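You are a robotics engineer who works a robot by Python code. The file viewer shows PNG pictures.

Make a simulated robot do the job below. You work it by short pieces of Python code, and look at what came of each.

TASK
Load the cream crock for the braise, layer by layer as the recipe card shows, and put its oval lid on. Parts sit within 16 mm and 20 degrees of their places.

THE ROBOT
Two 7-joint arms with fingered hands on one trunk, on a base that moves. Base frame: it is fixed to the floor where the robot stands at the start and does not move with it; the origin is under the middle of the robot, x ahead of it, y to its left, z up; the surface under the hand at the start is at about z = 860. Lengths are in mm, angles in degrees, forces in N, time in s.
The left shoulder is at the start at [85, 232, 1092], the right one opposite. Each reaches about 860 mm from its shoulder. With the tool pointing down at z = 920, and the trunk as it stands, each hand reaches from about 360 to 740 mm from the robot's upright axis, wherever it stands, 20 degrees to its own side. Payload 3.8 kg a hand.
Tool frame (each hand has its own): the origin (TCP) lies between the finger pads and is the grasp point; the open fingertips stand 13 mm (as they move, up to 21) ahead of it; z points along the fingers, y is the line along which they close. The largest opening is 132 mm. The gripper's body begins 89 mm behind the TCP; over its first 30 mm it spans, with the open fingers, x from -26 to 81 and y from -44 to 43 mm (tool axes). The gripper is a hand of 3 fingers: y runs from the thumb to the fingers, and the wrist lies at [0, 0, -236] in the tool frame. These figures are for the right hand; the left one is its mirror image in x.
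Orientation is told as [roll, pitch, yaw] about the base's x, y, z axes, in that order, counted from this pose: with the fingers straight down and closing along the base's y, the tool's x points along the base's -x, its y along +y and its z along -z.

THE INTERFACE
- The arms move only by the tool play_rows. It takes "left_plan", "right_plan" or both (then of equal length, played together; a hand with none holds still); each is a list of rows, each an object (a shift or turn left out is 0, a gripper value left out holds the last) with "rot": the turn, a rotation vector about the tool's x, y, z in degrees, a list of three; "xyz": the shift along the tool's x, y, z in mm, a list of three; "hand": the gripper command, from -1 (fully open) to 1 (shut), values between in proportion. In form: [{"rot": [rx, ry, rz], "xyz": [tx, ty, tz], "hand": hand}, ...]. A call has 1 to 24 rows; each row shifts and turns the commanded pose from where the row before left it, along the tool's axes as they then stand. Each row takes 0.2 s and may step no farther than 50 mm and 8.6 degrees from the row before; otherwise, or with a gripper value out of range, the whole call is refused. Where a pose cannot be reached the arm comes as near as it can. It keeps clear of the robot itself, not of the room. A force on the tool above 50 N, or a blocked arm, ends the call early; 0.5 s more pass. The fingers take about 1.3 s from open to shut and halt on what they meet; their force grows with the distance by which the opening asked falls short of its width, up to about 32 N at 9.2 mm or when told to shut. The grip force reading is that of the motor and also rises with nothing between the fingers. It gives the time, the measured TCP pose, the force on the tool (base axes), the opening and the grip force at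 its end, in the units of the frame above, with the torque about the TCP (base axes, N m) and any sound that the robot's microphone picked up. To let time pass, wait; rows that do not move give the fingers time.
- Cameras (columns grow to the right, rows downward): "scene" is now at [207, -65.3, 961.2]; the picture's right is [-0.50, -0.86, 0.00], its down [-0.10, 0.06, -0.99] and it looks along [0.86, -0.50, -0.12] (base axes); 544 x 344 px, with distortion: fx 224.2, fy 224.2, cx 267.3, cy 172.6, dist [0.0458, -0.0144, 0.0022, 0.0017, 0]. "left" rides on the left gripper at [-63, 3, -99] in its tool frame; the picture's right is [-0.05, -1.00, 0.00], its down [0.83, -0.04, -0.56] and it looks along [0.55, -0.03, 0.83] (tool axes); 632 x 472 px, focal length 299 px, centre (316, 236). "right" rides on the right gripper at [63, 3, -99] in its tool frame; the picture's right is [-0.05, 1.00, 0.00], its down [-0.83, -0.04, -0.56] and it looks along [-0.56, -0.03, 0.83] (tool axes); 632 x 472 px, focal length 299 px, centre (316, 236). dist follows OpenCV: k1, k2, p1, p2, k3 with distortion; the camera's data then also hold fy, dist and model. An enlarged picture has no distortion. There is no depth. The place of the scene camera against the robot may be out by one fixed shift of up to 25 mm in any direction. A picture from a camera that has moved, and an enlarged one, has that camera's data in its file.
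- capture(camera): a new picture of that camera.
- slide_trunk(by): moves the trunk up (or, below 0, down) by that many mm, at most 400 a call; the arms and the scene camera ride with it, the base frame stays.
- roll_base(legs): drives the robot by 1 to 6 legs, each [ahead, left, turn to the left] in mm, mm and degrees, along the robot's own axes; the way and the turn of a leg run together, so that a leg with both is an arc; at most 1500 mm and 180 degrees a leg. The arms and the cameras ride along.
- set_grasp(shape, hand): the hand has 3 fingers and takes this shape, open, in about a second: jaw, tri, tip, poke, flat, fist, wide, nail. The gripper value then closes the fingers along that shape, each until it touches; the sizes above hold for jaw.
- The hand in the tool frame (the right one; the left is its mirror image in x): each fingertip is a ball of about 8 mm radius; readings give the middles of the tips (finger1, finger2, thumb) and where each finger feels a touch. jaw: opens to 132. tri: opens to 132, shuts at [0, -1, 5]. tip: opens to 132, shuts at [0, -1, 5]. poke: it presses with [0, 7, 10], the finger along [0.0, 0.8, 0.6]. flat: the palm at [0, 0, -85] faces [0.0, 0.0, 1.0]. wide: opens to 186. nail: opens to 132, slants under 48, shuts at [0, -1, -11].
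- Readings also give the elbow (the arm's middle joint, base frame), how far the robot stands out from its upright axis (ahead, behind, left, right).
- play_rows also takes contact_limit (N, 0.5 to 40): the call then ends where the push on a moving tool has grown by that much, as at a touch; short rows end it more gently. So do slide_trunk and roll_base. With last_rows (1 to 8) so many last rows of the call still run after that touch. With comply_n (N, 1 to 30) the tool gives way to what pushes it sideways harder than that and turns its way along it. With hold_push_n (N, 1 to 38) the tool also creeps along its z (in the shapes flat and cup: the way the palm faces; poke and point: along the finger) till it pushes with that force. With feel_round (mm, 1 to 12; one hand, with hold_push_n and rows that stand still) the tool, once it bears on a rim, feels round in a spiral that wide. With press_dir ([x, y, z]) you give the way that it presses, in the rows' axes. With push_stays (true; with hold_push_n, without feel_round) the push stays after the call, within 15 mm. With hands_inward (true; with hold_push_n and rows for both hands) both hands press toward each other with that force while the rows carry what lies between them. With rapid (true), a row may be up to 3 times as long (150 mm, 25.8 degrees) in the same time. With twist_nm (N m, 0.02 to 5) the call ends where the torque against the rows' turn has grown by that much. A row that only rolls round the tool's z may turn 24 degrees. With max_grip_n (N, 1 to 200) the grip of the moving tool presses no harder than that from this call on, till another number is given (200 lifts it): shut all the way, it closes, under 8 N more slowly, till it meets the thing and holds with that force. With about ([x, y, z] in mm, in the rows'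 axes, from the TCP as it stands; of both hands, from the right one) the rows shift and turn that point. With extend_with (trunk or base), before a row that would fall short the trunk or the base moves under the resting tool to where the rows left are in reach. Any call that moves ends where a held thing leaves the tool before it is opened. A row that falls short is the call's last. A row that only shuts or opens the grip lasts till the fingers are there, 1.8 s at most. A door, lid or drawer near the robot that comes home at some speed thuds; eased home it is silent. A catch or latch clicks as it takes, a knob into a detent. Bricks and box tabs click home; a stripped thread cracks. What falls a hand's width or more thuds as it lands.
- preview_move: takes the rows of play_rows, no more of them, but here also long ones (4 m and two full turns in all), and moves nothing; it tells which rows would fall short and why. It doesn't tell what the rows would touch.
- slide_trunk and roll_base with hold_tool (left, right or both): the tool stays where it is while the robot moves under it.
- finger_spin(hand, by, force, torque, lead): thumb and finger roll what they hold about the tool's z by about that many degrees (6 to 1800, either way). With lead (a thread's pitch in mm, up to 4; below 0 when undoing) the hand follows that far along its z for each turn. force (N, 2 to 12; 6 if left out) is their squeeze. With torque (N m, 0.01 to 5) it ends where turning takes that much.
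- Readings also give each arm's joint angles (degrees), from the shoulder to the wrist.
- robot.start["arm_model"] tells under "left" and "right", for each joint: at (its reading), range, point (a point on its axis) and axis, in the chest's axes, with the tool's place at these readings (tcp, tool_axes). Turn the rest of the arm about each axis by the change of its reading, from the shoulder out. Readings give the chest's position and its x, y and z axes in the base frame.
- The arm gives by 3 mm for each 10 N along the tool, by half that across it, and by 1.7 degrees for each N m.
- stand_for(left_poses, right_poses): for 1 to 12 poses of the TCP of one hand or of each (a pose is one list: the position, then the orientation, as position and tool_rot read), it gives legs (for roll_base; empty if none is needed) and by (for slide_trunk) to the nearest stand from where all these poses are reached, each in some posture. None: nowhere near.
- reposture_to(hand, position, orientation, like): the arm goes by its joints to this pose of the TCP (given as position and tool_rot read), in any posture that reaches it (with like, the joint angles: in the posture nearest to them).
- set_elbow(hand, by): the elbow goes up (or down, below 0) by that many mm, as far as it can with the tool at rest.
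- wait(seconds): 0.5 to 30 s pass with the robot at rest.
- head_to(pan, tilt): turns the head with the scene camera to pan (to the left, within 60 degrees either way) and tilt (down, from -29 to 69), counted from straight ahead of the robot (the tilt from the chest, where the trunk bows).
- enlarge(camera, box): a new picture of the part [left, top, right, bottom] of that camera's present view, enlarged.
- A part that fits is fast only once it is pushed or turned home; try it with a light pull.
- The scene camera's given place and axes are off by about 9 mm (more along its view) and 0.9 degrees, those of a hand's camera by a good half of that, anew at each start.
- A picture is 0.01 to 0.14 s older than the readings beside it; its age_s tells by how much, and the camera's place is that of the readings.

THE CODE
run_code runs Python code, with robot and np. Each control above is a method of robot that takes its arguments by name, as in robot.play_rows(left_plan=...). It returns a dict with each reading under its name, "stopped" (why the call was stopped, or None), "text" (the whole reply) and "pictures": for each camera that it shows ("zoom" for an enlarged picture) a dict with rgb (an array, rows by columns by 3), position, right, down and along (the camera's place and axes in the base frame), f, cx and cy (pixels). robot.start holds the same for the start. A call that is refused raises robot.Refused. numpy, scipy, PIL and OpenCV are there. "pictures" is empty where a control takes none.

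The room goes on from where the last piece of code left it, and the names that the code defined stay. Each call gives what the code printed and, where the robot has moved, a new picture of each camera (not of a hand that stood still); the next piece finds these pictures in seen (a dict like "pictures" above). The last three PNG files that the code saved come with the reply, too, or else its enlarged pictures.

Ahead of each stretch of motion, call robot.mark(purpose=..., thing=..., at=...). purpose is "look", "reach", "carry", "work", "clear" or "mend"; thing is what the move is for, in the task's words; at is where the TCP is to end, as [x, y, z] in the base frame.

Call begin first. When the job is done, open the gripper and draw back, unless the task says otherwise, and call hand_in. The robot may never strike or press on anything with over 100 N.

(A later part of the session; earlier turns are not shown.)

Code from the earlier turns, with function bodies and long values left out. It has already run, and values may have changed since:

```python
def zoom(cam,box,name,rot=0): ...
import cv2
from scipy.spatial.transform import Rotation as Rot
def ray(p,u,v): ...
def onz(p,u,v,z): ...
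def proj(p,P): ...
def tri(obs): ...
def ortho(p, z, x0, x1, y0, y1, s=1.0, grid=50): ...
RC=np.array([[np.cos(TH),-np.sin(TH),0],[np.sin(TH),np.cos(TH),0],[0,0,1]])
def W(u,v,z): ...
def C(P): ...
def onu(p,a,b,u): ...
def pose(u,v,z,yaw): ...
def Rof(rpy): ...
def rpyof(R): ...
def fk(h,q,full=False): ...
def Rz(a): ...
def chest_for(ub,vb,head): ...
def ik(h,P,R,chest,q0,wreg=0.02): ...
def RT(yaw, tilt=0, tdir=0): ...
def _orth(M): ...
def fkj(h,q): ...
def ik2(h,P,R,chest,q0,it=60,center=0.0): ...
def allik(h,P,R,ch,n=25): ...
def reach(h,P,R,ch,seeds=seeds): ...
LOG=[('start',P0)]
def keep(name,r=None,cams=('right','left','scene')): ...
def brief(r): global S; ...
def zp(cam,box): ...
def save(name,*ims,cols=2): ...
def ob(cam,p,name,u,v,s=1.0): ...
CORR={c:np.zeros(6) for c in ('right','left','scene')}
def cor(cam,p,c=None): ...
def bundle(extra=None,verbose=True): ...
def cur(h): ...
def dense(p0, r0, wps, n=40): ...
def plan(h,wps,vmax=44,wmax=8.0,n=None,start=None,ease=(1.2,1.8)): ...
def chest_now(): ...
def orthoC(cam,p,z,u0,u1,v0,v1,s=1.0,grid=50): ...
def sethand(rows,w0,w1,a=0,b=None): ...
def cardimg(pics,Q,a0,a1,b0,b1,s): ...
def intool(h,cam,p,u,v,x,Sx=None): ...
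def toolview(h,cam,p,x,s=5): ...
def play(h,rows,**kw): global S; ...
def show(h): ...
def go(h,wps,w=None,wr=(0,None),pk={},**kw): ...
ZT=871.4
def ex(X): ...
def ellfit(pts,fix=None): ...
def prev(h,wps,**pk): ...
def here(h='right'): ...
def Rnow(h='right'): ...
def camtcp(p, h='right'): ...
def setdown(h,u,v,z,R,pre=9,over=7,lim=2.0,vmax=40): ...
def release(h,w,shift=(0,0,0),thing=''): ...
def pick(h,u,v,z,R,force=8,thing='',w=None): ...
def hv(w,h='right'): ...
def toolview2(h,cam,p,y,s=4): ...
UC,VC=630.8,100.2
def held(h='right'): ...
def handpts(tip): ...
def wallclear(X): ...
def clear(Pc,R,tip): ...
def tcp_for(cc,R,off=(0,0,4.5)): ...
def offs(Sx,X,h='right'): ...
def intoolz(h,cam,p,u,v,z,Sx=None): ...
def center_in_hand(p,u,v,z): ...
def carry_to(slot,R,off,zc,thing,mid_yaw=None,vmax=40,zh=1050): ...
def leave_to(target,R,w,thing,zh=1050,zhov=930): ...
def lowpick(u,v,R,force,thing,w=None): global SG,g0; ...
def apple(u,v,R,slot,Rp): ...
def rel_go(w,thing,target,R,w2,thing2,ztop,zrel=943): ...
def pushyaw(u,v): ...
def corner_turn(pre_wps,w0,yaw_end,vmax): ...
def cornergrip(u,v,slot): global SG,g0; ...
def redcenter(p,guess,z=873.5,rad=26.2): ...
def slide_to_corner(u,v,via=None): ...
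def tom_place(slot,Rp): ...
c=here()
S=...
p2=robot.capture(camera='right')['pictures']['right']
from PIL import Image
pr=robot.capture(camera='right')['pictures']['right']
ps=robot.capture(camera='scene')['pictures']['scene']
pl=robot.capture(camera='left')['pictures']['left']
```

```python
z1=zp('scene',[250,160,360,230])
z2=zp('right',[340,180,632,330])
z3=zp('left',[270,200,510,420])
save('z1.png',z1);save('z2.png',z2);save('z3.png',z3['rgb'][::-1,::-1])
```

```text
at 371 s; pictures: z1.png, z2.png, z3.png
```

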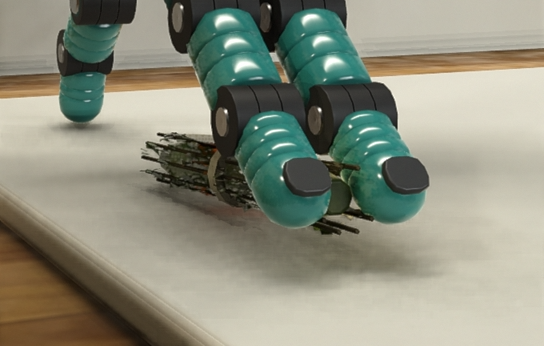

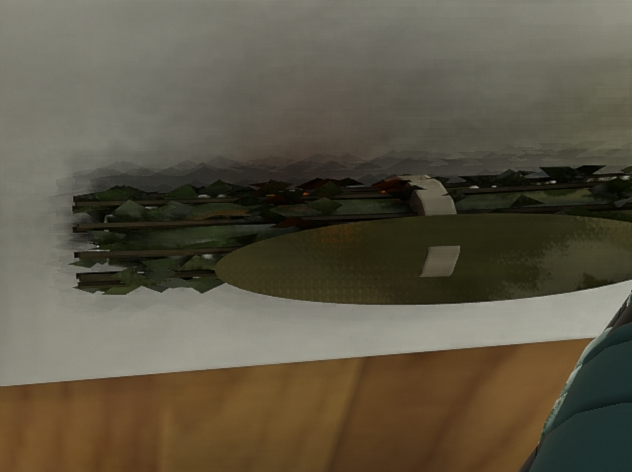

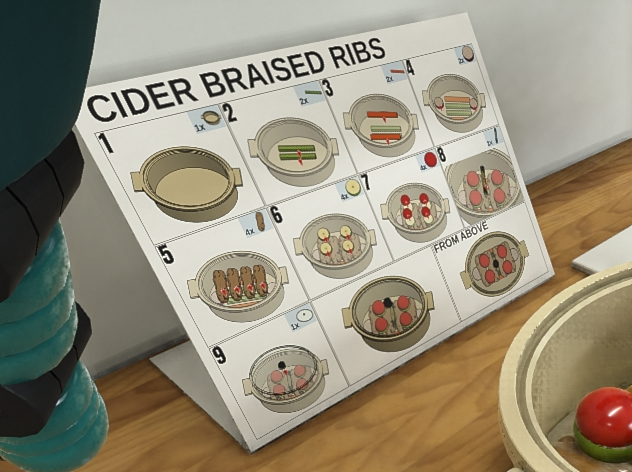

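```python
print({k:np.round(v,2) for k,v in CORR.items()}); print([n for n,_ in LOG][-15:])
P=np.array(S['right_position']);R=Rof(S['right_tool_rot'])
q=cor('scene',z1) if 'scene' in CORR else z1
im=cv2.resize(z1['rgb'],None,fx=2,fy=2,interpolation=cv2.INTER_CUBIC)
for t in S['right_fingertips']:
    uv=proj(q,P+R@np.array(t));print(uv);cv2.circle(im,tuple(int(2*a) for a in uv),4,(255,0,0),-1)
for z,col in [(-12.6,(255,255,0)),(-20,(255,0,255)),(-27,(0,255,255))]:
    X=intoolz('right','right',z2,75,245,z);print(z,X.round(1))
    uv=proj(q,P+R@X);cv2.circle(im,tuple(int(2*a) for a in uv),4,col,-1)
save('z1.png',im)
for j in robot.start['arm_model']['right']['joints'] if isinstance(robot.start['arm_model']['right'],dict) and 'joints' in robot.start['arm_model']['right'] else []: print(j['range'])
print(robot.start['arm_model']['right'].keys() if isinstance(robot.start['arm_model']['right'],dict) else '')
```

```text
{'right': array([-5.11,  1.56,  2.89, -0.14, -0.42, -0.15]), 'left': array([ 0.11,  4.94,  4.64, -0.75, -0.05,  0.04]), 'scene': array([-8.83, 18.69, -4.99,  0.97,  0.26,  0.29])}
['hoverA1', 'relA1', 'rel', 'hov', 'rel', 'hov', 'rel', 'hov', 'rel', 'hov', 'rel', 'hov', 'rel', 'rel', 'hoverH']
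[387.94956719 195.02663593]
[283.55460454 193.53130397]
[ 76.06636999 101.03691369]
-12.6 [ -8.   15.6 -12.6]
-20 [ -2.1  14.2 -20. ]
-27 [  3.5  12.8 -27. ]
dict_keys(['at', 'range', 'point', 'axis', 'slides', 'tcp', 'tool_axes'])
at 371 s; pictures: z1.png
```

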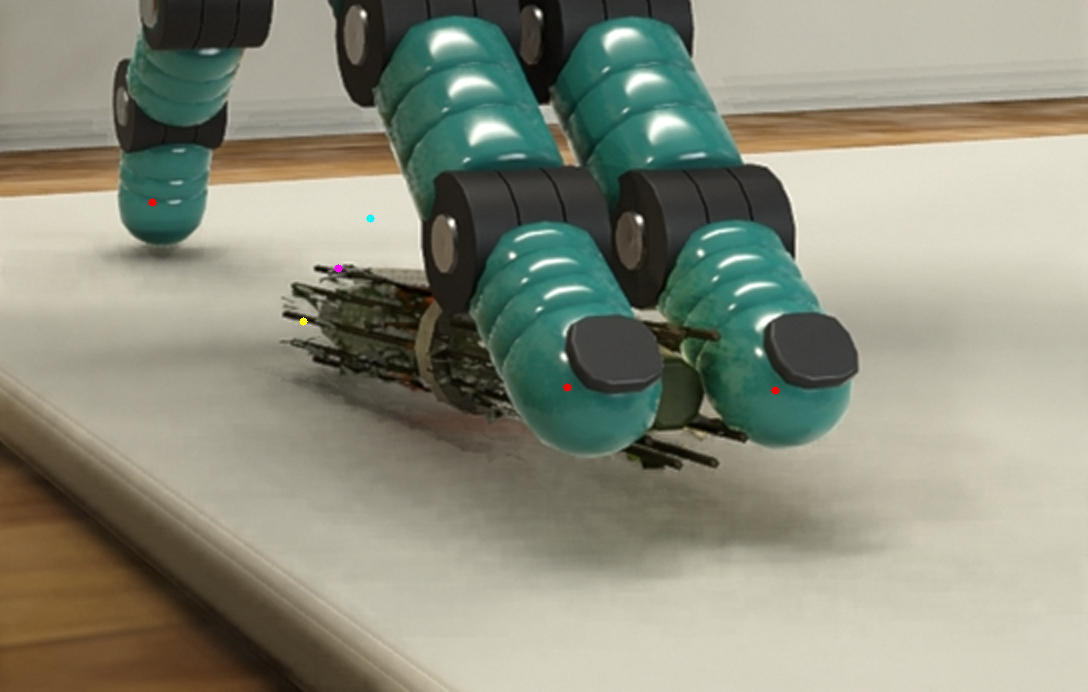

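```python
print(robot.start['arm_model']['right']['range'])
for u,v in [(100,344),(300,330),(450,317),(600,303)]:
    print(C(onz(cor('right',pr),u,v,ZT)).round(1))
At=np.array([0.3,112.5,-23.5]);Bt=np.array([-7.5,15.6,-12.6])
def poseA(A,psi,p=6):
    R=RT(psi,p,psi-90)   # fingertips lean toward the thumb side -> thumb rises
    return np.array(A,float)-(RC.T@R)@At,R
for psi in [54,15]:
    t,R=poseA((730,-64,868.3),psi);Rc=RC.T@R
    print(psi,t.round(1),'B',(t+Rc@Bt).round(1),'thumb',(t+Rc@np.array([0,-101.4,-15.1])).round(1))
t0,R0=poseA((730,-64,868.3),54);t1,R1=poseA((730,-64,868.3),10)
c=here()
wps=[(W(c[0],c[1],c[2]+25),Rnow(),15),(W(t0[0],t0[1],t0[2]+32),R0,15),(W(*t0),R0),(W(*t1),R1)]
print(prev('right',wps))
for yw in [147,-33]:
    w2=wps+[(W(770,-100,930),RT((10+yw)/2)),(W(770,-95,878),RT(yw)),(W(770,-95,1050),RT(yw)),(W(UC,VC,1050),RT(180 if yw>0 else 0)),(W(UC,VC,935),RT(180 if yw>0 else 0))]
    rows=[];p,r=np.array(S['right_position']),Rnow()
    for w_ in w2:
        a,b=w_[0],w_[1];rows.append({'xyz':(r.T@(a-p)).tolist(),'rot':np.degrees(Rot.from_matrix(r.T@b).as_rotvec()).tolist()});p,r=a,b
    print(yw,robot.preview_move(right_plan=rows)['text'])
n,pics=LOG[-1];print(n,pics.keys() if isinstance(pics,dict) else type(pics))
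im=orthoC('right',pics['right'] if 'right' in pics else pics,ZT,520,980,-300,100,2.0,50);save('o.png',im)
```

```text
[[-66.0, 170.0], [-23.0, 147.0], [-147.0, 147.0], [2.0, 144.0], [-164.0, 164.0], [-115.0, 115.0], [-172.0, 172.0]]
[ 822.9 -131.   871.4]
[ 723.2 -128.8  871.4]
[ 654.5 -129.   871.4]
[ 591.2 -129.9  871.4]
54 [ 822.7 -131.   856.7] B [ 813.5 -115.   867.6] thumb [ 903.  -189.3  882.3]
15 [ 759.9 -174.4  856.7] B [ 762.8 -156.2  867.6] thumb [ 785.6 -270.3  882.3]
True
147 right hand would fall short: row 8 (row 8: the arm is stretched; short by 30.0 mm and 4.0 degrees; another posture of the arm reaches the last pose; with extend_with the robot looks for a place from which the rows are in reach)
right fingertips at the last pose, as now bent (base frame): [[739.0, -327.0, 937.0], [717.0, -319.0, 940.0], [811.0, -127.0, 955.0]]
-33 right hand would fall short: row 8, 9 (row 8: joint 6 at its end (1 is at the shoulder); short by 107.0 mm and 14.0 degrees; no clear posture reaches the last pose from here; it does with the base 100.0 mm ahead and 0.0 to the left; it does with the tool turned by [6.0, -14.0, 0.0] degrees about the base axes; with extend_with the robot looks for a place from which the rows are in reach)
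right fingertips at the last pose, as now bent (base frame): [[805.0, -108.0, 941.0], [827.0, -116.0, 939.0], [735.0, -310.0, 953.0]]
hoverH dict_keys(['scene', 'right', 'left'])
at 371 s; pictures: scene, o.png
```

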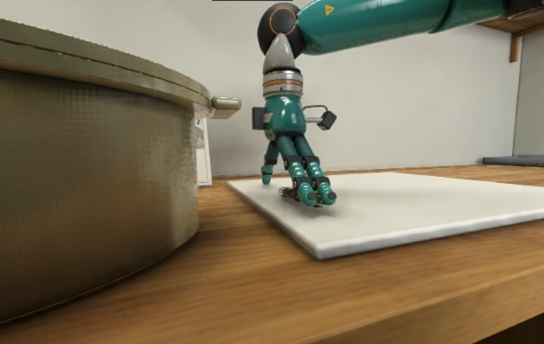

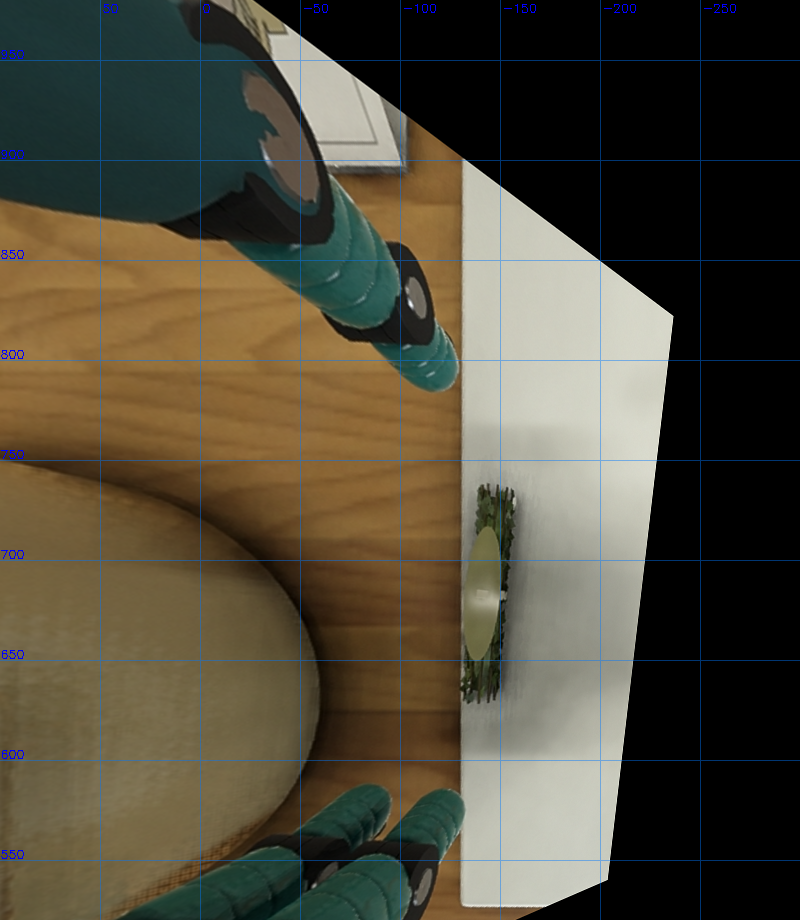

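```python
t0,R0=poseA((726,-63,868.3),54)
c=here()
robot.mark(purpose='mend',thing='herb bundle wedged between the fingertips',at=list(W(*t0)))
go('right',[(W(c[0]+5,c[1]+2,c[2]+18),Rnow(),12),(W(t0[0]-3,t0[1],t0[2]+26),R0,12),(W(t0[0],t0[1],t0[2]+9),R0)],pk=dict(vmax=22,ease=(1.5,2.5)))
print(S['right_fingertips'],S['right_touch'])
za=zp('scene',[200,140,340,228]);save('z1.png',za)
```

```text
t 373.7 stop: None | C [ 862.2 -249.6  856.2] rpyC [ 2.4  5.2 26.1] F [-1.9  1.4 25.9] w 185.7 gf 0.0 q [114.0, 56.0, -90.0, 46.0, -76.0, 95.0, 89.0] {'right_touch': [[8.4, 110.7, -28.0], [-11.1, 113.5, -21.4], [6.1, -100.8, -15.7]]}
[[11.8, 113.2, -22.9], [-11.9, 113.6, -24.7], [0.1, -103.4, -17.2]] [[8.4, 110.7, -28.0], [-11.1, 113.5, -21.4], [6.1, -100.8, -15.7]]
at 374 s; pictures: scene, right, z1.png
```

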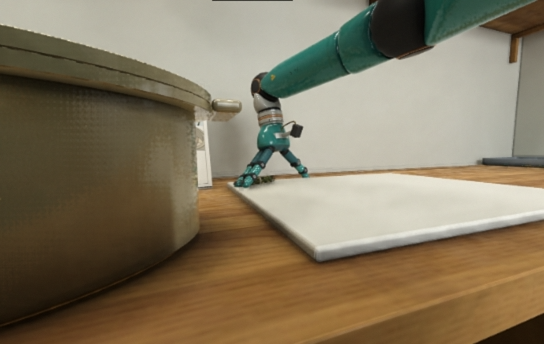

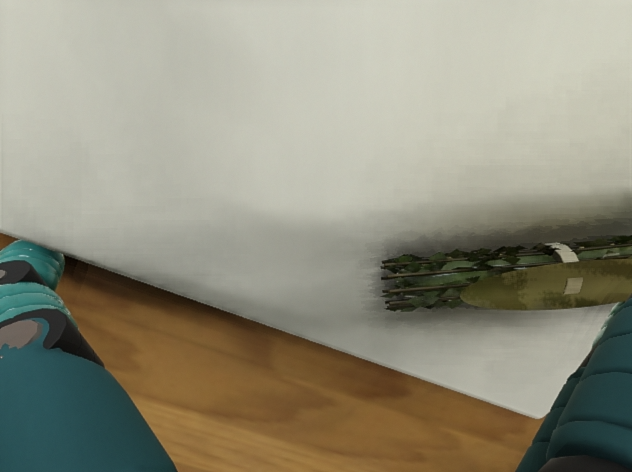

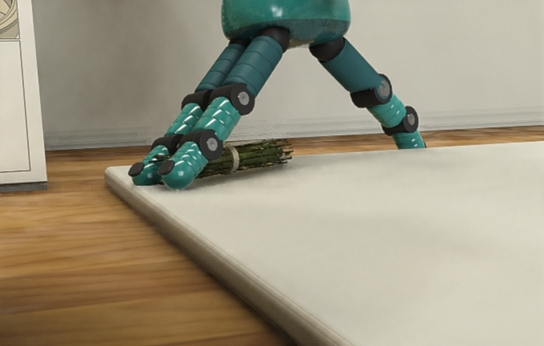

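```python
import types,builtins
used=set()
def names(co):
    s=set(co.co_names)
    for k in co.co_consts:
        if isinstance(k,types.CodeType): s|=names(k)
    return s
G=globals()
for k,f in list(G.items()):
    if isinstance(f,types.FunctionType) and f.__globals__ is G:
        used|={n for n in names(f.__code__) if n in G and not isinstance(G[n],(types.FunctionType,types.ModuleType))}
print(sorted(used))
print(S['text'][:1500])
```

```text
['AM', 'At', 'CA', 'CORR', 'FI_', 'KU', 'KV', 'LOG', 'OBS', 'P0', 'PTS', 'R0', 'RC', 'Rk', 'Rot', 'S', 'SG', 'SL', 'Slerp', 'T', 'TH_', 'UC', 'VC', 'WMAX', '_AX', '_K', '_PT', '_TM', '_an', '_sph', 'g0', 'rng', 'robot', 'x']
t: 373.7
left_position: [678.1, 174.0, 1189.3]
left_tool_rot: [-0.2, 14.9, 107.3]
left_ft_force: [0.0, -0.3, 0.3]
left_torque: [-0.01, 0.01, 0.01]
left_gripper_width: 132.0
left_grip_force: 0.0
left_shape: jaw
left_fingertips: [[-12.4, 74.1, 4.8], [11.7, 74.2, 5.0], [-0.3, -74.3, 3.9]]
left_joint angles: [147.0, 93.8, -77.9, 81.1, -60.5, 115.3, 60.3]
left_elbow: [465.1, 348.7, 1225.7]
right_position: [700.1, -561.8, 856.2]
right_tool_rot: [-0.9, 10.5, 3.0]
right_ft_force: [-1.2, 2.0, 25.9]
right_torque: [1.87, -0.2, 1.24]
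right_gripper_width: 185.7
right_grip_force: 0.0
right_shape: wide
right_fingertips: [[11.8, 113.2, -22.9], [-11.9, 113.6, -24.7], [0.1, -103.4, -17.2]]
right_touch: [[8.4, 110.7, -28.0], [-11.1, 113.5, -21.4], [6.1, -100.8, -15.7]]
right_joint angles: [113.9, 55.5, -90.1, 45.6, -76.1, 94.8, 88.7]
right_elbow: [448.8, -537.2, 1108.6]
right joints allow a turn about the tool's z of: [80.0, -260.0]
trunk travel left (down, up): [-373.0, 108.0]
robot x, y, heading: [155.2, -94.9, -11.9]
stands out: [723.0, 280.0, 564.0, 454.0]
chest position: [192.9, -103.2, 1074.1]
chest axes: [[0.8732, -0.1882, -0.4495], [0.2103, 0.9776, -0.0009], [0.4396, -0.0938, 0.8933]]
head pan, tilt: [-30.2, 6.7]
at 374 s; pictures: none, as the robot has not moved
```

```python
R0=np.diag([-1.,1.,-1.])
print(Rof([0,0,0]).round(2));show('right')
def tipsC(h='right'):
    return [C(np.array(S[h+'_position'])+Rnow(h)@np.array(a_)).round(1) for a_ in S[h+'_fingertips']]
print(tipsC())
print({k:(type(globals()[k]).__name__, getattr(globals()[k],'shape',None)) for k in ['AM','CA','FI_','P0','PTS','Rk','SL','T','TH_','rng','x']})
pr2=seen['right'];ps2=seen['scene']
for u_,v_ in [(100,268),(300,338),(500,404),(540,417)]:
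    print(C(onz(cor('right',pr2),u_,v_,ZT)).round(1))
zb=zp('scene',[280,225,360,275]);zc_=zp('right',[340,190,632,400]);zd=zp('scene',[225,160,295,204])
save('z1.png',zb,zd);save('z2.png',zc_)
A_=cv2.resize(ps['rgb'][200:290,260:400],None,fx=6,fy=6,interpolation=cv2.INTER_CUBIC);B_=cv2.resize(ps2['rgb'][200:290,260:400],None,fx=6,fy=6,interpolation=cv2.INTER_CUBIC)
save('z3.png',A_,B_,cols=1)
print(ps['position'],ps2['position'],ps['along'],ps2['along'])
```

```text
[[-1.  0.  0.]
 [ 0.  1.  0.]
 [ 0.  0. -1.]]
t 373.7 stop: None | C [ 862.2 -249.6  856.2] rpyC [-0.9 10.5 25.6] F [-1.9  1.4 25.9] w 185.7 gf 0.0 q [114.0, 56.0, -90.0, 46.0, -76.0, 95.0, 89.0] {'right_touch': [[8.4, 110.7, -28.0], [-11.1, 113.5, -21.4], [6.1, -100.8, -15.7]]}
[array([ 806.2, -150.6,  879.1]), array([ 827.3, -140. ,  876.6]), array([ 909.8, -341.2,  874.7])]
{'AM': ('dict', None), 'CA': ('ndarray', (3, 3)), 'FI_': ('dict', None), 'P0': ('dict', None), 'PTS': ('dict', None), 'Rk': ('ndarray', (3, 3)), 'SL': ('dict', None), 'T': ('tuple', None), 'TH_': ('dict', None), 'rng': ('Generator', None), 'x': ('int', None)}
[ 902.4 -319.7  871.4]
[ 902.9 -245.8  871.4]
[ 901.6 -156.8  871.4]
[ 901.2 -136.8  871.4]
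[ 342.8 -202.8  959.1] [ 341.8 -201.9  960.8] [ 0.734  -0.6691 -0.1165] [ 0.7343 -0.6691 -0.1147]
at 374 s; pictures: z1.png, z2.png, z3.png
```

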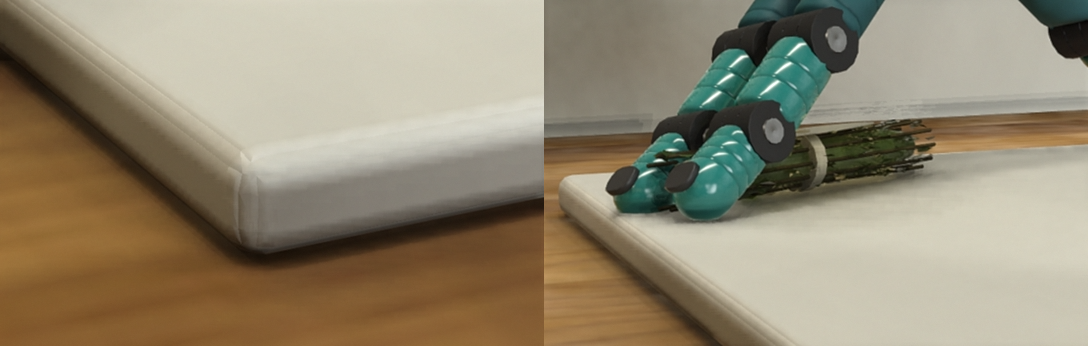

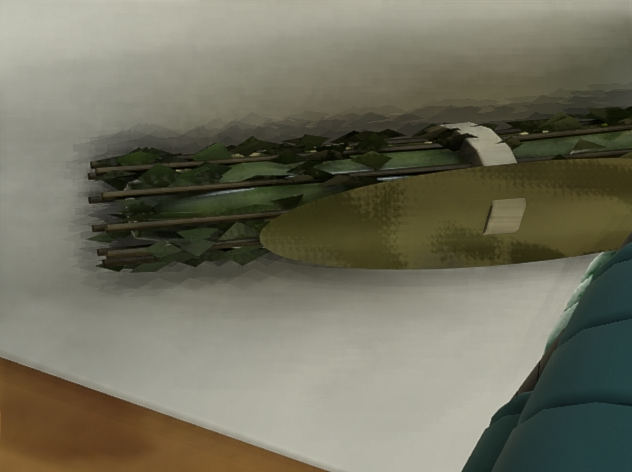

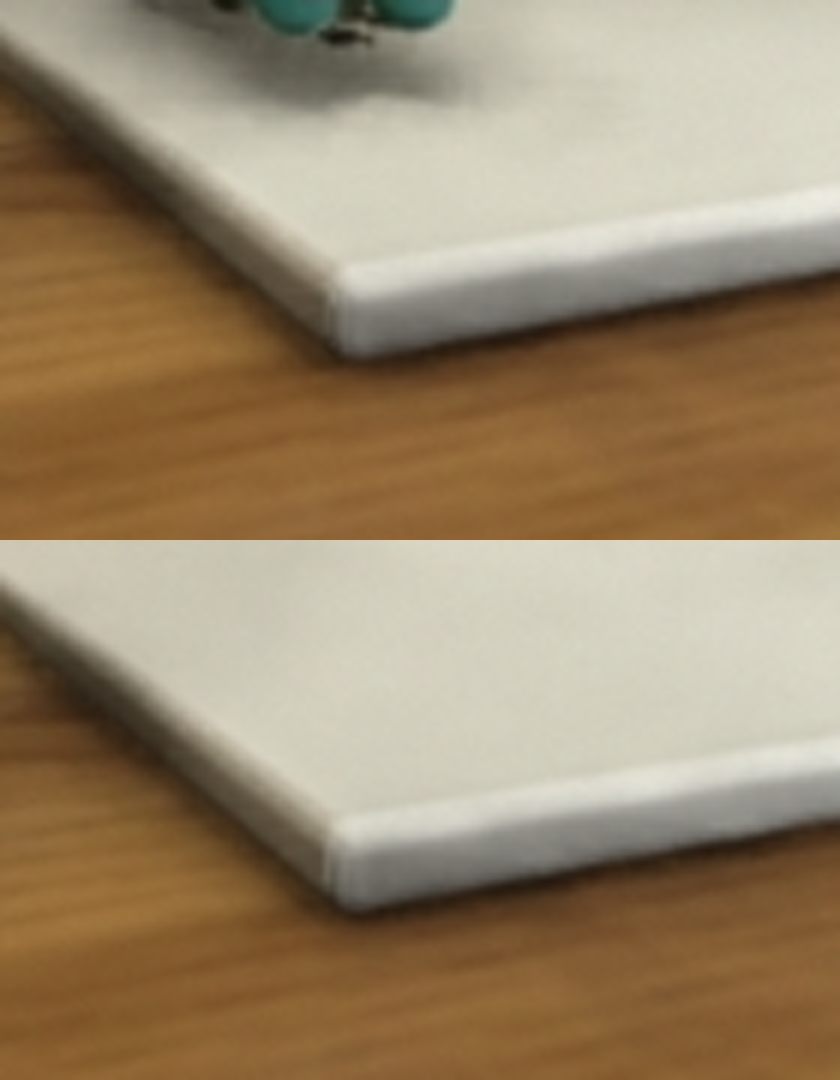

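```python
c_=here()
robot.mark(purpose='mend',thing='herb bundle wedged between the fingertips',at=list(W(c_[0],c_[1],c_[2]+20)))
go('right',[(W(c_[0],c_[1],c_[2]+28),Rnow())],pk=dict(vmax=12,ease=(1,1.5)))
print(S['right_fingertips'],tipsC())
z1=zp('scene',[225,150,295,194]);z2=zp('right',[340,190,632,400]);save('z1.png',z1);save('z2.png',z2)
```

```text
t 375.1 stop: None | C [ 862.6 -254.2  869.1] rpyC [-3.1 11.6 23.4] F [-0.9 -0.   0.4] w 185.7 gf 0.1 q [116.0, 56.0, -91.0, 46.0, -77.0, 97.0, 91.0] {'right_touch': [[8.2, 108.4, -26.1], [-8.2, 108.7, -25.1], None]}
[[11.9, 111.9, -22.3], [-11.1, 112.6, -23.8], [-0.1, -103.1, -16.0]] [array([ 810.1, -153.9,  887.4]), array([ 830.7, -144.1,  884.2]), array([ 907.2, -346.1,  890.2])]
at 375 s; pictures: scene, right, z1.png, z2.png
```

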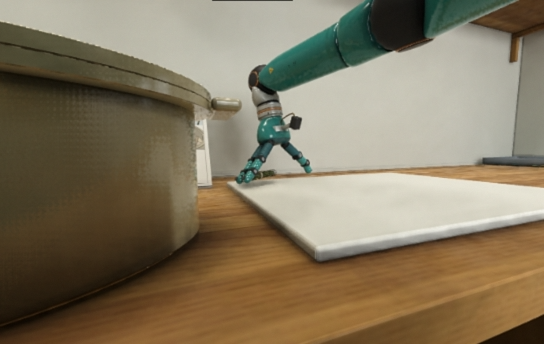

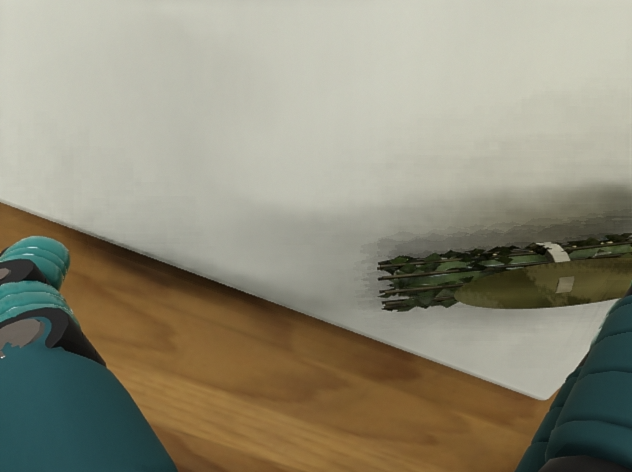

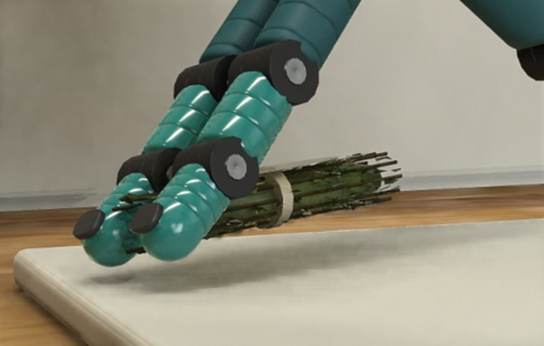

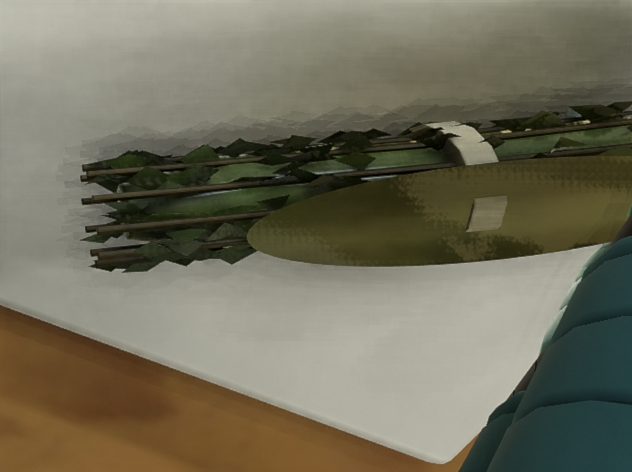

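```python
Ph=np.array(S['right_position']);Rh=Rnow()
qs=cor('scene',z1);qr=cor('right',z2)
im=cv2.resize(z1['rgb'],None,fx=2,fy=2,interpolation=cv2.INTER_CUBIC)
for t_ in S['right_fingertips'][:2]:
    uv=proj(qs,Ph+Rh@np.array(t_));print(uv);cv2.circle(im,tuple(int(2*a_) for a_ in uv),4,(255,0,0),-1)
for z_,col in [(-16,(255,255,0)),(-22,(255,0,255)),(-28,(0,255,255))]:
    X=intoolz('right','right',z2,84,215,z_);print(z_,X.round(1),C(Ph+Rh@X).round(1))
    uv=proj(qs,Ph+Rh@X);cv2.circle(im,tuple(int(2*a_) for a_ in uv),4,col,-1)
save('z1.png',im)
```

```text
[164.28323594 225.65056171]
[107.33557923 230.30943848]
-16 [-15.4  15.7 -16. ] [ 872.7 -231.8  880.8]
-22 [ -9.7  14.3 -22. ] [ 869.1 -234.5  887.9]
-28 [ -4.  13. -28.] [ 865.5 -237.2  895. ]
at 375 s; pictures: z1.png
```

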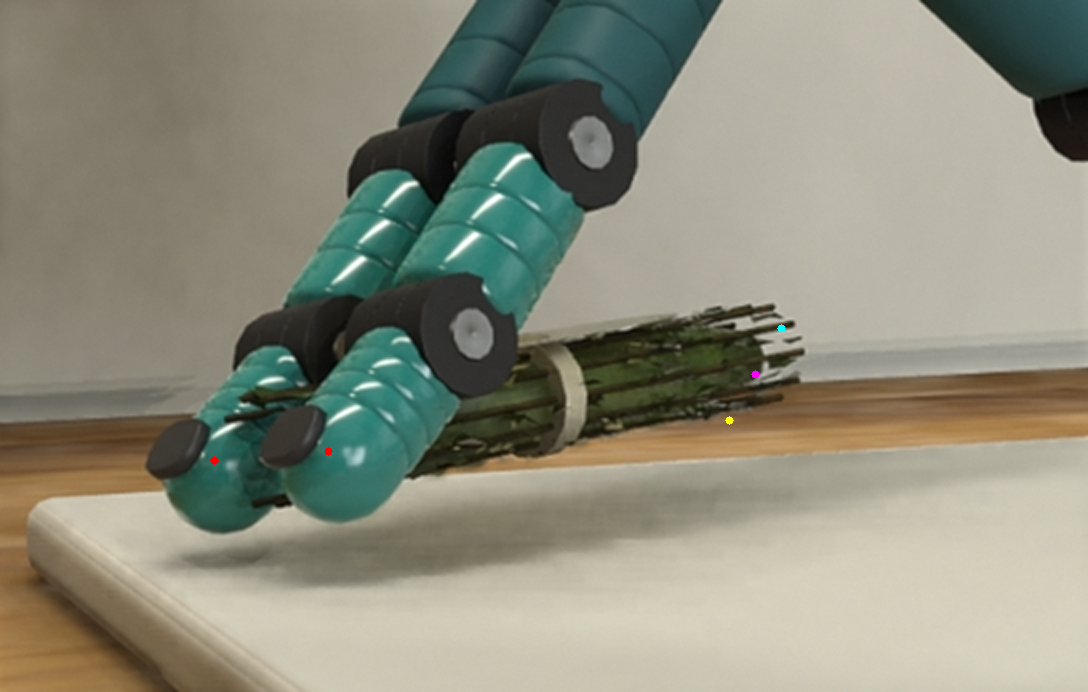

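```python
HA=np.array([0,110.5,-25.5]);HB=np.array([-6,13.5,-26.])
def Rlev(psi): return RT(psi,2.0,psi-90)@Rot.from_rotvec([0,np.radians(ROLL),0]).as_matrix()
def poseLev(Auv,psi,zball):
    Rl=Rlev(psi);Rc_=RC.T@Rl;t_=np.r_[Auv,0]-Rc_@HA
    t_[2]=zball-(Rc_@np.array([0.4,112.2,-23.05]))[2]
    return t_,Rl
for ROLL in (3.7,-3.7):
    tl,Rl=poseLev((496,-589),31.5,868)
    print(ROLL,tl.round(1),[(tl+RC.T@Rl@np.array(a_)).round(1) for a_ in S['right_fingertips']+[HA,HB]])
```

```text
3.7 [ 552.8 -684.8  848.9] [array([ 485. , -594.2,  868. ]), array([ 504.3, -581.6,  868. ]), array([ 607.3, -771.6,  868.5]), array([ 496. , -589. ,  870.5]), array([ 551.8, -668.5,  874. ])]
-3.7 [ 555.6 -683.1  849. ] [array([ 485.4, -594. ,  866.5]), array([ 504.5, -581.4,  869.5]), array([ 608.3, -770.9,  868.5]), array([ 496. , -589. ,  870.5]), array([ 551.7, -668.5,  874.8])]
at 375 s; pictures: none, as the robot has not moved
```

```python
ROLL=3.7
tl,Rl=poseLev((494,-591),31.5,868);tl2,Rl2=poseLev((494,-591),78,868)
c_=here()
wps=[(W(c_[0]-30,c_[1]-40,c_[2]+22),Rnow(),30),(W(tl[0]+20,tl[1]+25,892),Rl,20),(W(tl[0],tl[1],874),Rl)]
if prev('right',wps+[(W(*tl),Rl),(W(*tl2),Rl2)]):
    rows,Pk_,Rk_=plan('right',wps,vmax=40,ease=(2,3))
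    print(len(rows),C(Pk_[-1]).round(1),min((C(p_+r_@np.array(a_)))[2] for p_,r_ in zip(Pk_,Rk_) for a_ in S['right_fingertips']))
    robot.mark(purpose='mend',thing='herb bundle wedged between the fingertips',at=list(W(*tl)))
    play('right',rows)
    print(tipsC())
    pr3=robot.capture(camera='right')['pictures']['right']
    save('o.png',orthoC('right',pr3,ZT,420,700,-780,-500,3.0,20))
```

```text
17 [ 550.8 -686.8  874. ] 887.939397142065
t 379.0 stop: None | C [ 549.9 -686.2  873.5] rpyC [-2.   3.8 31.1] F [ 0.2  0.4 -0.5] w 185.7 gf 0.1 q [111.0, 134.0, -105.0, 85.0, -76.0, 79.0, 42.0] {'right_touch': [[8.4, 108.3, -26.4], [-7.6, 108.8, -25.3], None]}
[array([ 482.6, -595.2,  892.6]), array([ 502. , -582.7,  892.6]), array([ 604. , -773.2,  893. ])]
at 379 s; pictures: scene, right, o.png
```

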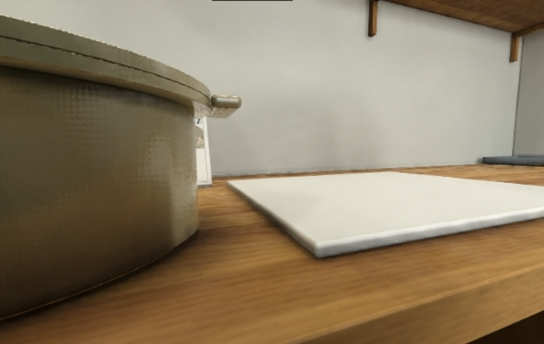

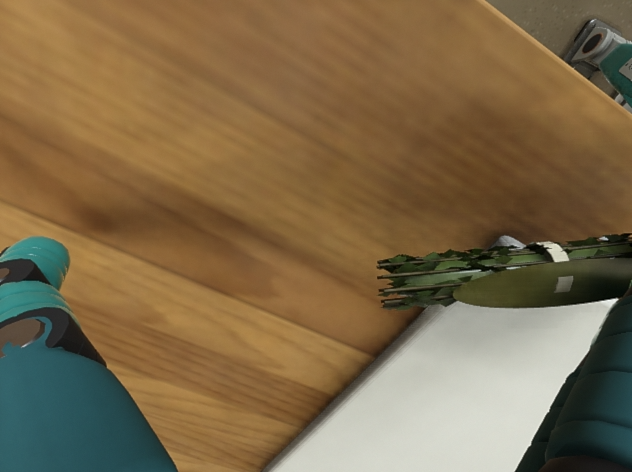

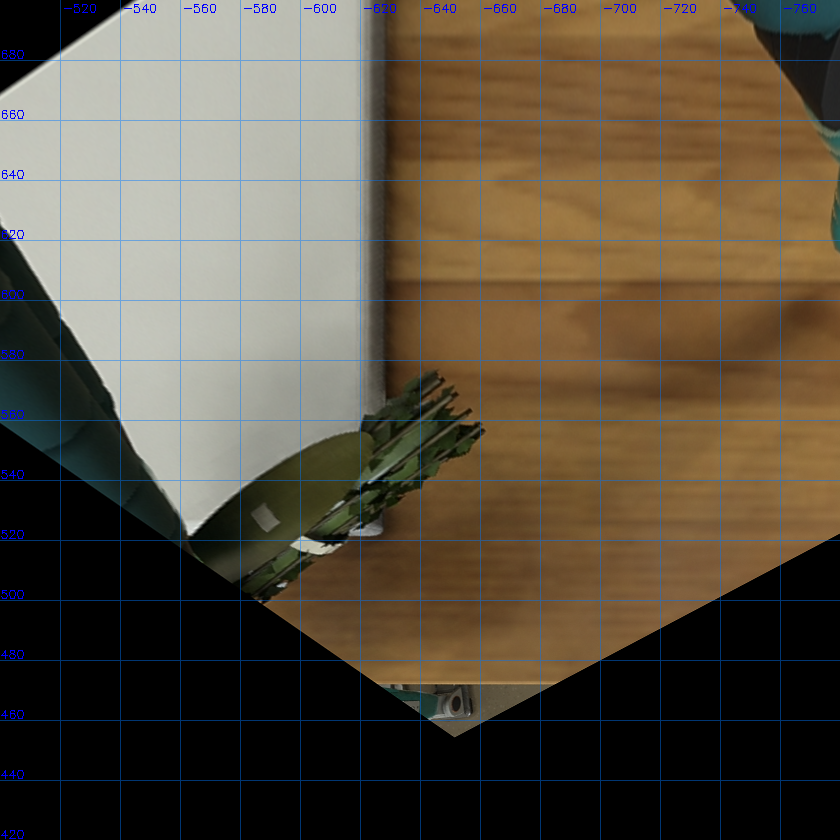

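```python
tl,Rl=poseLev((494.7,-605.5),31.0,868);print(tl)
go('right',[(W(tl[0],tl[1],868),Rl,4),(W(tl[0],tl[1],tl[2]+8),Rl)],pk=dict(vmax=9,ease=(1,1.5)))
if not S['stopped']:
    go('right',[(W(tl[0],tl[1],tl[2]-3),Rl)],pk=dict(vmax=2.5,ease=(0,0)),contact_limit=1.5)
print(tipsC(),S['right_touch'])
z2=zp('right',[360,170,632,373]);save('z2.png',z2)
```

```text
[ 550.62390224 -701.76805591  848.9019835 ]
t 380.5 stop: None | C [ 552.3 -700.7  857.2] rpyC [-2.1  3.7 31. ] F [ 0.  -0.3 -0.7] w 185.7 gf 0.0 q [110.0, 131.0, -109.0, 81.0, -74.0, 75.0, 39.0] {'right_touch': [[8.3, 108.4, -26.3], [-7.9, 108.7, -24.9], None]}
t 382.2 stop: stopped in row 5 (right hand): the force on the tool changed by as much as was asked; the commanded pose now lies on the row's line, as far along as the tool got | C [ 549.8 -702.   848. ] rpyC [-2.1  3.7 31. ] F [ 0.4 -0.3  1. ] w 185.8 gf 0.0 q [110.0, 131.0, -110.0, 81.0, -73.0, 74.0, 39.0] {'right_touch': [[7.3, 108.3, -25.2], [-7.6, 108.8, -24.7], [-1.3, -101.6, -8.3]]}
[array([ 482.6, -611. ,  866.9]), array([ 502. , -598.5,  866.9]), array([ 603.7, -789.1,  867.7])] [[7.3, 108.3, -25.2], [-7.6, 108.8, -24.7], [-1.3, -101.6, -8.3]]
at 382 s; pictures: scene, right, z2.png
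```

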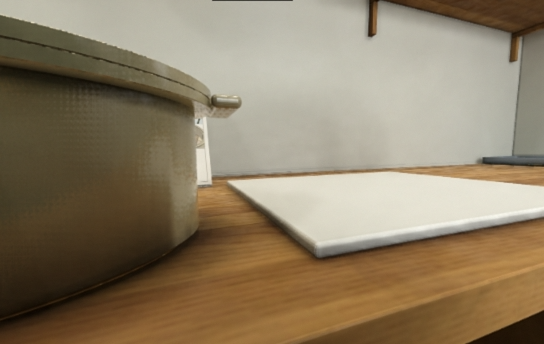

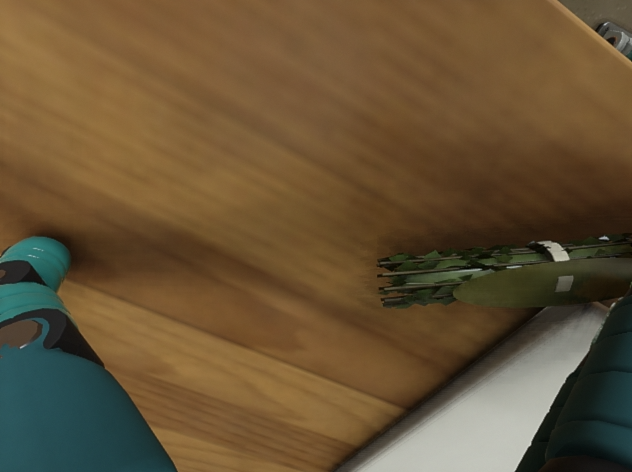

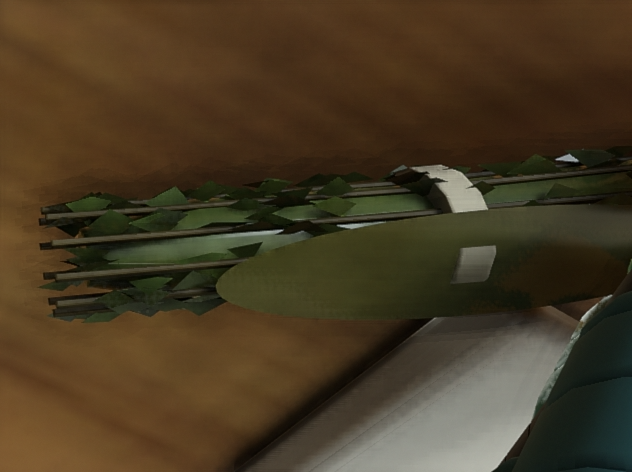

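```python
def yawrows(deg,step=3.0):
    ax=Rnow().T@np.array([0,0,1.]);n_=int(np.ceil(abs(deg)/step))
    return [{'rot':(ax*deg/n_).round(4).tolist()} for _ in range(n_)]
tl2,Rl2=poseLev((494.7,-605.5),75,868)
robot.mark(purpose='mend',thing='herb bundle wedged between the fingertips',at=list(W(*tl2)))
rows=yawrows(24);up=(Rnow().T@np.array([0,0,0.5])).round(3).tolist();rows[0]['xyz']=up
play('right',rows,about=HA.tolist(),contact_limit=6)
print(tipsC(),S['right_torque'])
z2=zp('right',[330,120,632,346]);save('z2.png',z2)
```

```text
t 384.5 stop: None | C [ 584.3 -670.7  849.4] rpyC [-2.1  3.6 55.1] F [-0.3 -1.8  1.8] w 185.8 gf 0.0 q [110.0, 129.0, -107.0, 86.0, -75.0, 72.0, 22.0] {'right_touch': [[7.5, 106.0, -27.7], [-7.7, 110.5, -23.4], [-1.6, -100.5, -6.6]]}
[array([ 485.1, -614.3,  869. ]), array([ 499.3, -596. ,  867.5]), array([ 669.1, -728.3,  869.1])] [0.05, -0.03, 0.06]
at 385 s; pictures: scene, right, z2.png
```

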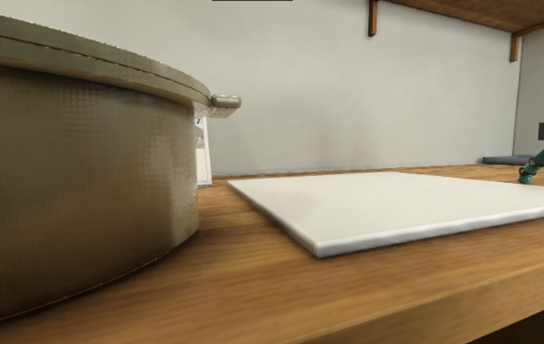

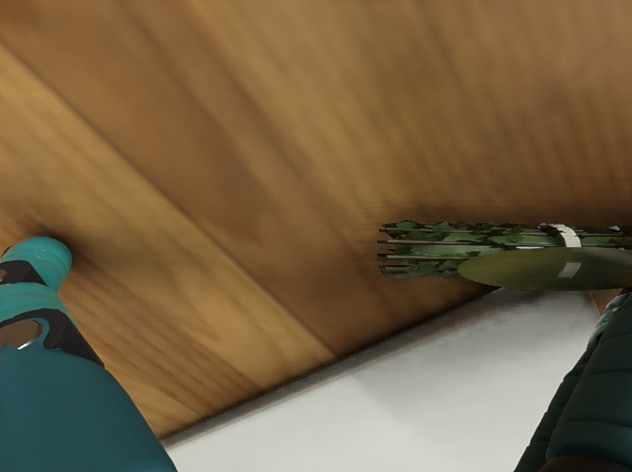

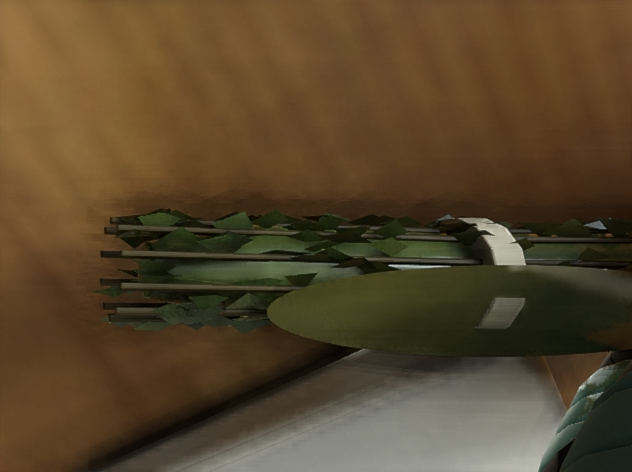

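```python
rows=yawrows(21,2.6)
for r_ in rows: r_['xyz']=(Rnow().T@W(0.3,0.5,0)).round(3).tolist()
play('right',rows,about=HA.tolist(),contact_limit=7)
print(tipsC(),S['right_torque'])
z2=zp('right',[330,60,632,346]);save('z2.png',z2)
```

```text
t 386.5 stop: stopped in row 7 (right hand): the force on the tool changed by as much as was asked; the commanded pose now lies on the row's line, as far along as the tool got | C [ 596.7 -649.4  850.1] rpyC [-1.9  2.9 69. ] F [-1.5 -2.5  2.3] w 185.8 gf 0.1 q [112.0, 129.0, -108.0, 89.0, -76.0, 73.0, 12.0] {'right_touch': [[8.7, 102.6, -30.3], [-7.7, 110.6, -23.0], [-0.3, -101.4, -7.8]]}
[array([ 486.7, -618.8,  870.5]), array([ 496.4, -597.2,  867.1]), array([ 690.7, -684.6,  869.6])] [0.11, -0.01, 0.26]
at 386 s; pictures: scene, right, z2.png
```

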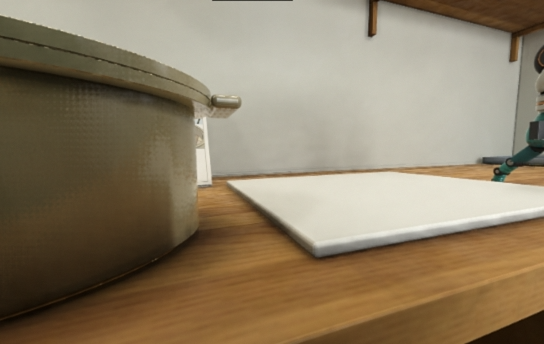

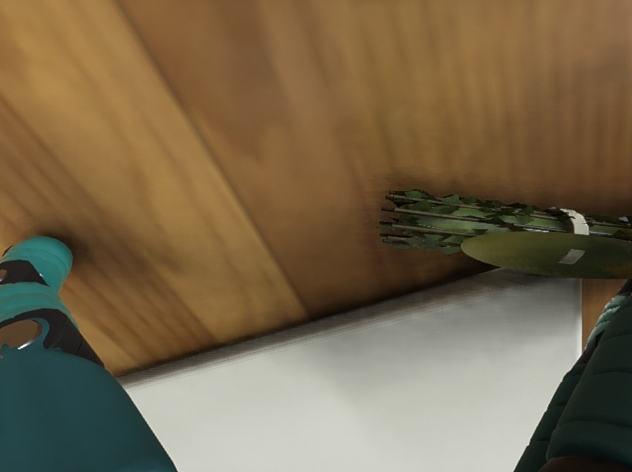

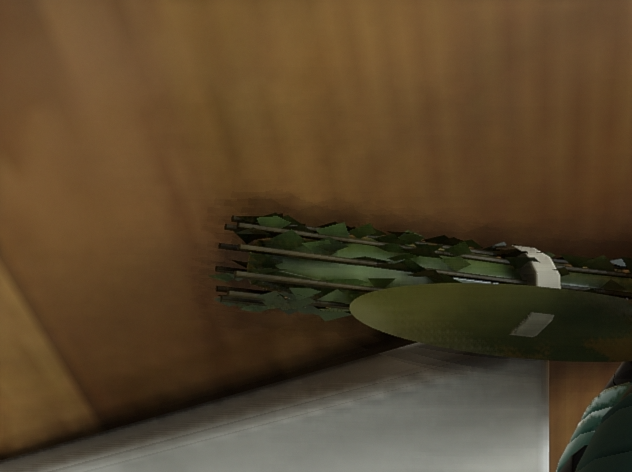

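```python
print(S['text'][:1400])
pr4=robot.capture(camera='right')['pictures']['right']
save('o.png',orthoC('right',pr4,ZT,440,700,-760,-520,3.5,20))
```

```text
t: 386.5
left_position: [679.0, 171.4, 1190.5]
left_tool_rot: [-0.1, 14.9, 107.5]
left_ft_force: [-0.1, 0.4, -0.5]
left_torque: [0.02, -0.01, 0.02]
left_gripper_width: 132.0
left_grip_force: 0.0
left_shape: jaw
left_fingertips: [[-12.4, 74.1, 4.8], [11.7, 74.2, 5.0], [-0.3, -74.3, 3.9]]
left_joint angles: [147.6, 93.6, -77.6, 80.6, -60.6, 115.9, 60.4]
left_elbow: [467.6, 349.4, 1223.1]
right_position: [301.3, -828.8, 850.1]
right_tool_rot: [-1.9, 2.9, 46.4]
right_ft_force: [-2.3, -1.7, 2.3]
right_torque: [0.11, -0.01, 0.26]
right_gripper_width: 185.8
right_grip_force: 0.1
right_shape: wide
right_fingertips: [[11.9, 112.9, -23.6], [-11.9, 111.7, -21.3], [0.2, -101.0, -16.2]]
right_touch: [[8.7, 102.6, -30.3], [-7.7, 110.6, -23.0], [-0.3, -101.4, -7.8]]
right_joint angles: [112.3, 128.9, -107.5, 88.7, -76.1, 72.8, 11.7]
right_elbow: [75.4, -634.4, 1159.3]
right joints allow a turn about the tool's z of: [160.0, -180.0]
trunk travel left (down, up): [-372.0, 110.0]
robot x, y, heading: [155.2, -94.8, -11.9]
stands out: [537.0, 280.0, 562.0, 757.0]
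chest position: [195.1, -105.1, 1071.3]
chest axes: [[0.8706, -0.1873, -0.455], [0.2103, 0.9776, 0.0], [0.4448, -0.0957, 0.8905]]
head pan, tilt: [-30.2, 6.7]
stopped in row 7 (right hand): the force on the tool changed by as much as was asked; the commanded pose now lies on the row's line, as far along as the tool got
at 386 s; pictures: o.png
```

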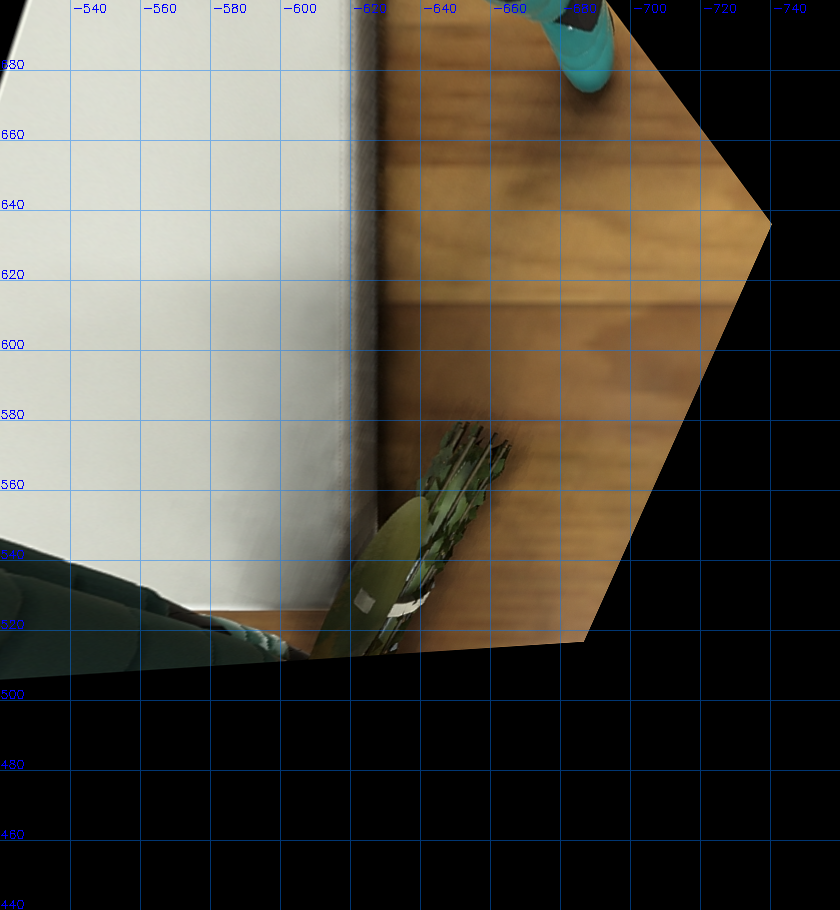

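```python
rows=yawrows(9,1.5)
for r_ in rows: r_['xyz']=(Rnow().T@W(0.3,1.7,0)).round(3).tolist()
play('right',rows,about=HA.tolist(),contact_limit=12)
print(tipsC(),S['right_torque'],S['right_fingertips'])
pr4=robot.capture(camera='right')['pictures']['right']
save('o.png',orthoC('right',pr4,ZT,480,700,-760,-520,3.5,20))
```

```text
t 388.2 stop: None | C [ 601.  -624.6  849.2] rpyC [-1.1  3.5 79. ] F [-3.5 -5.3  7.1] w 186.1 gf 0.0 q [112.0, 129.0, -106.0, 94.0, -78.0, 73.0, 7.0] {'right_touch': [[9.8, 101.1, -29.6], [-9.3, 109.0, -19.3], [1.0, -102.3, -8.0]]}
[array([ 487.7, -613.4,  871.3]), array([ 495.4, -591.3,  865.1]), array([ 700.4, -642.7,  867.2])] [0.3, 0.19, 0.38] [[11.9, 112.9, -23.6], [-11.6, 109.7, -18.7], [-0.1, -101.4, -16.1]]
at 388 s; pictures: scene, right, o.png
```

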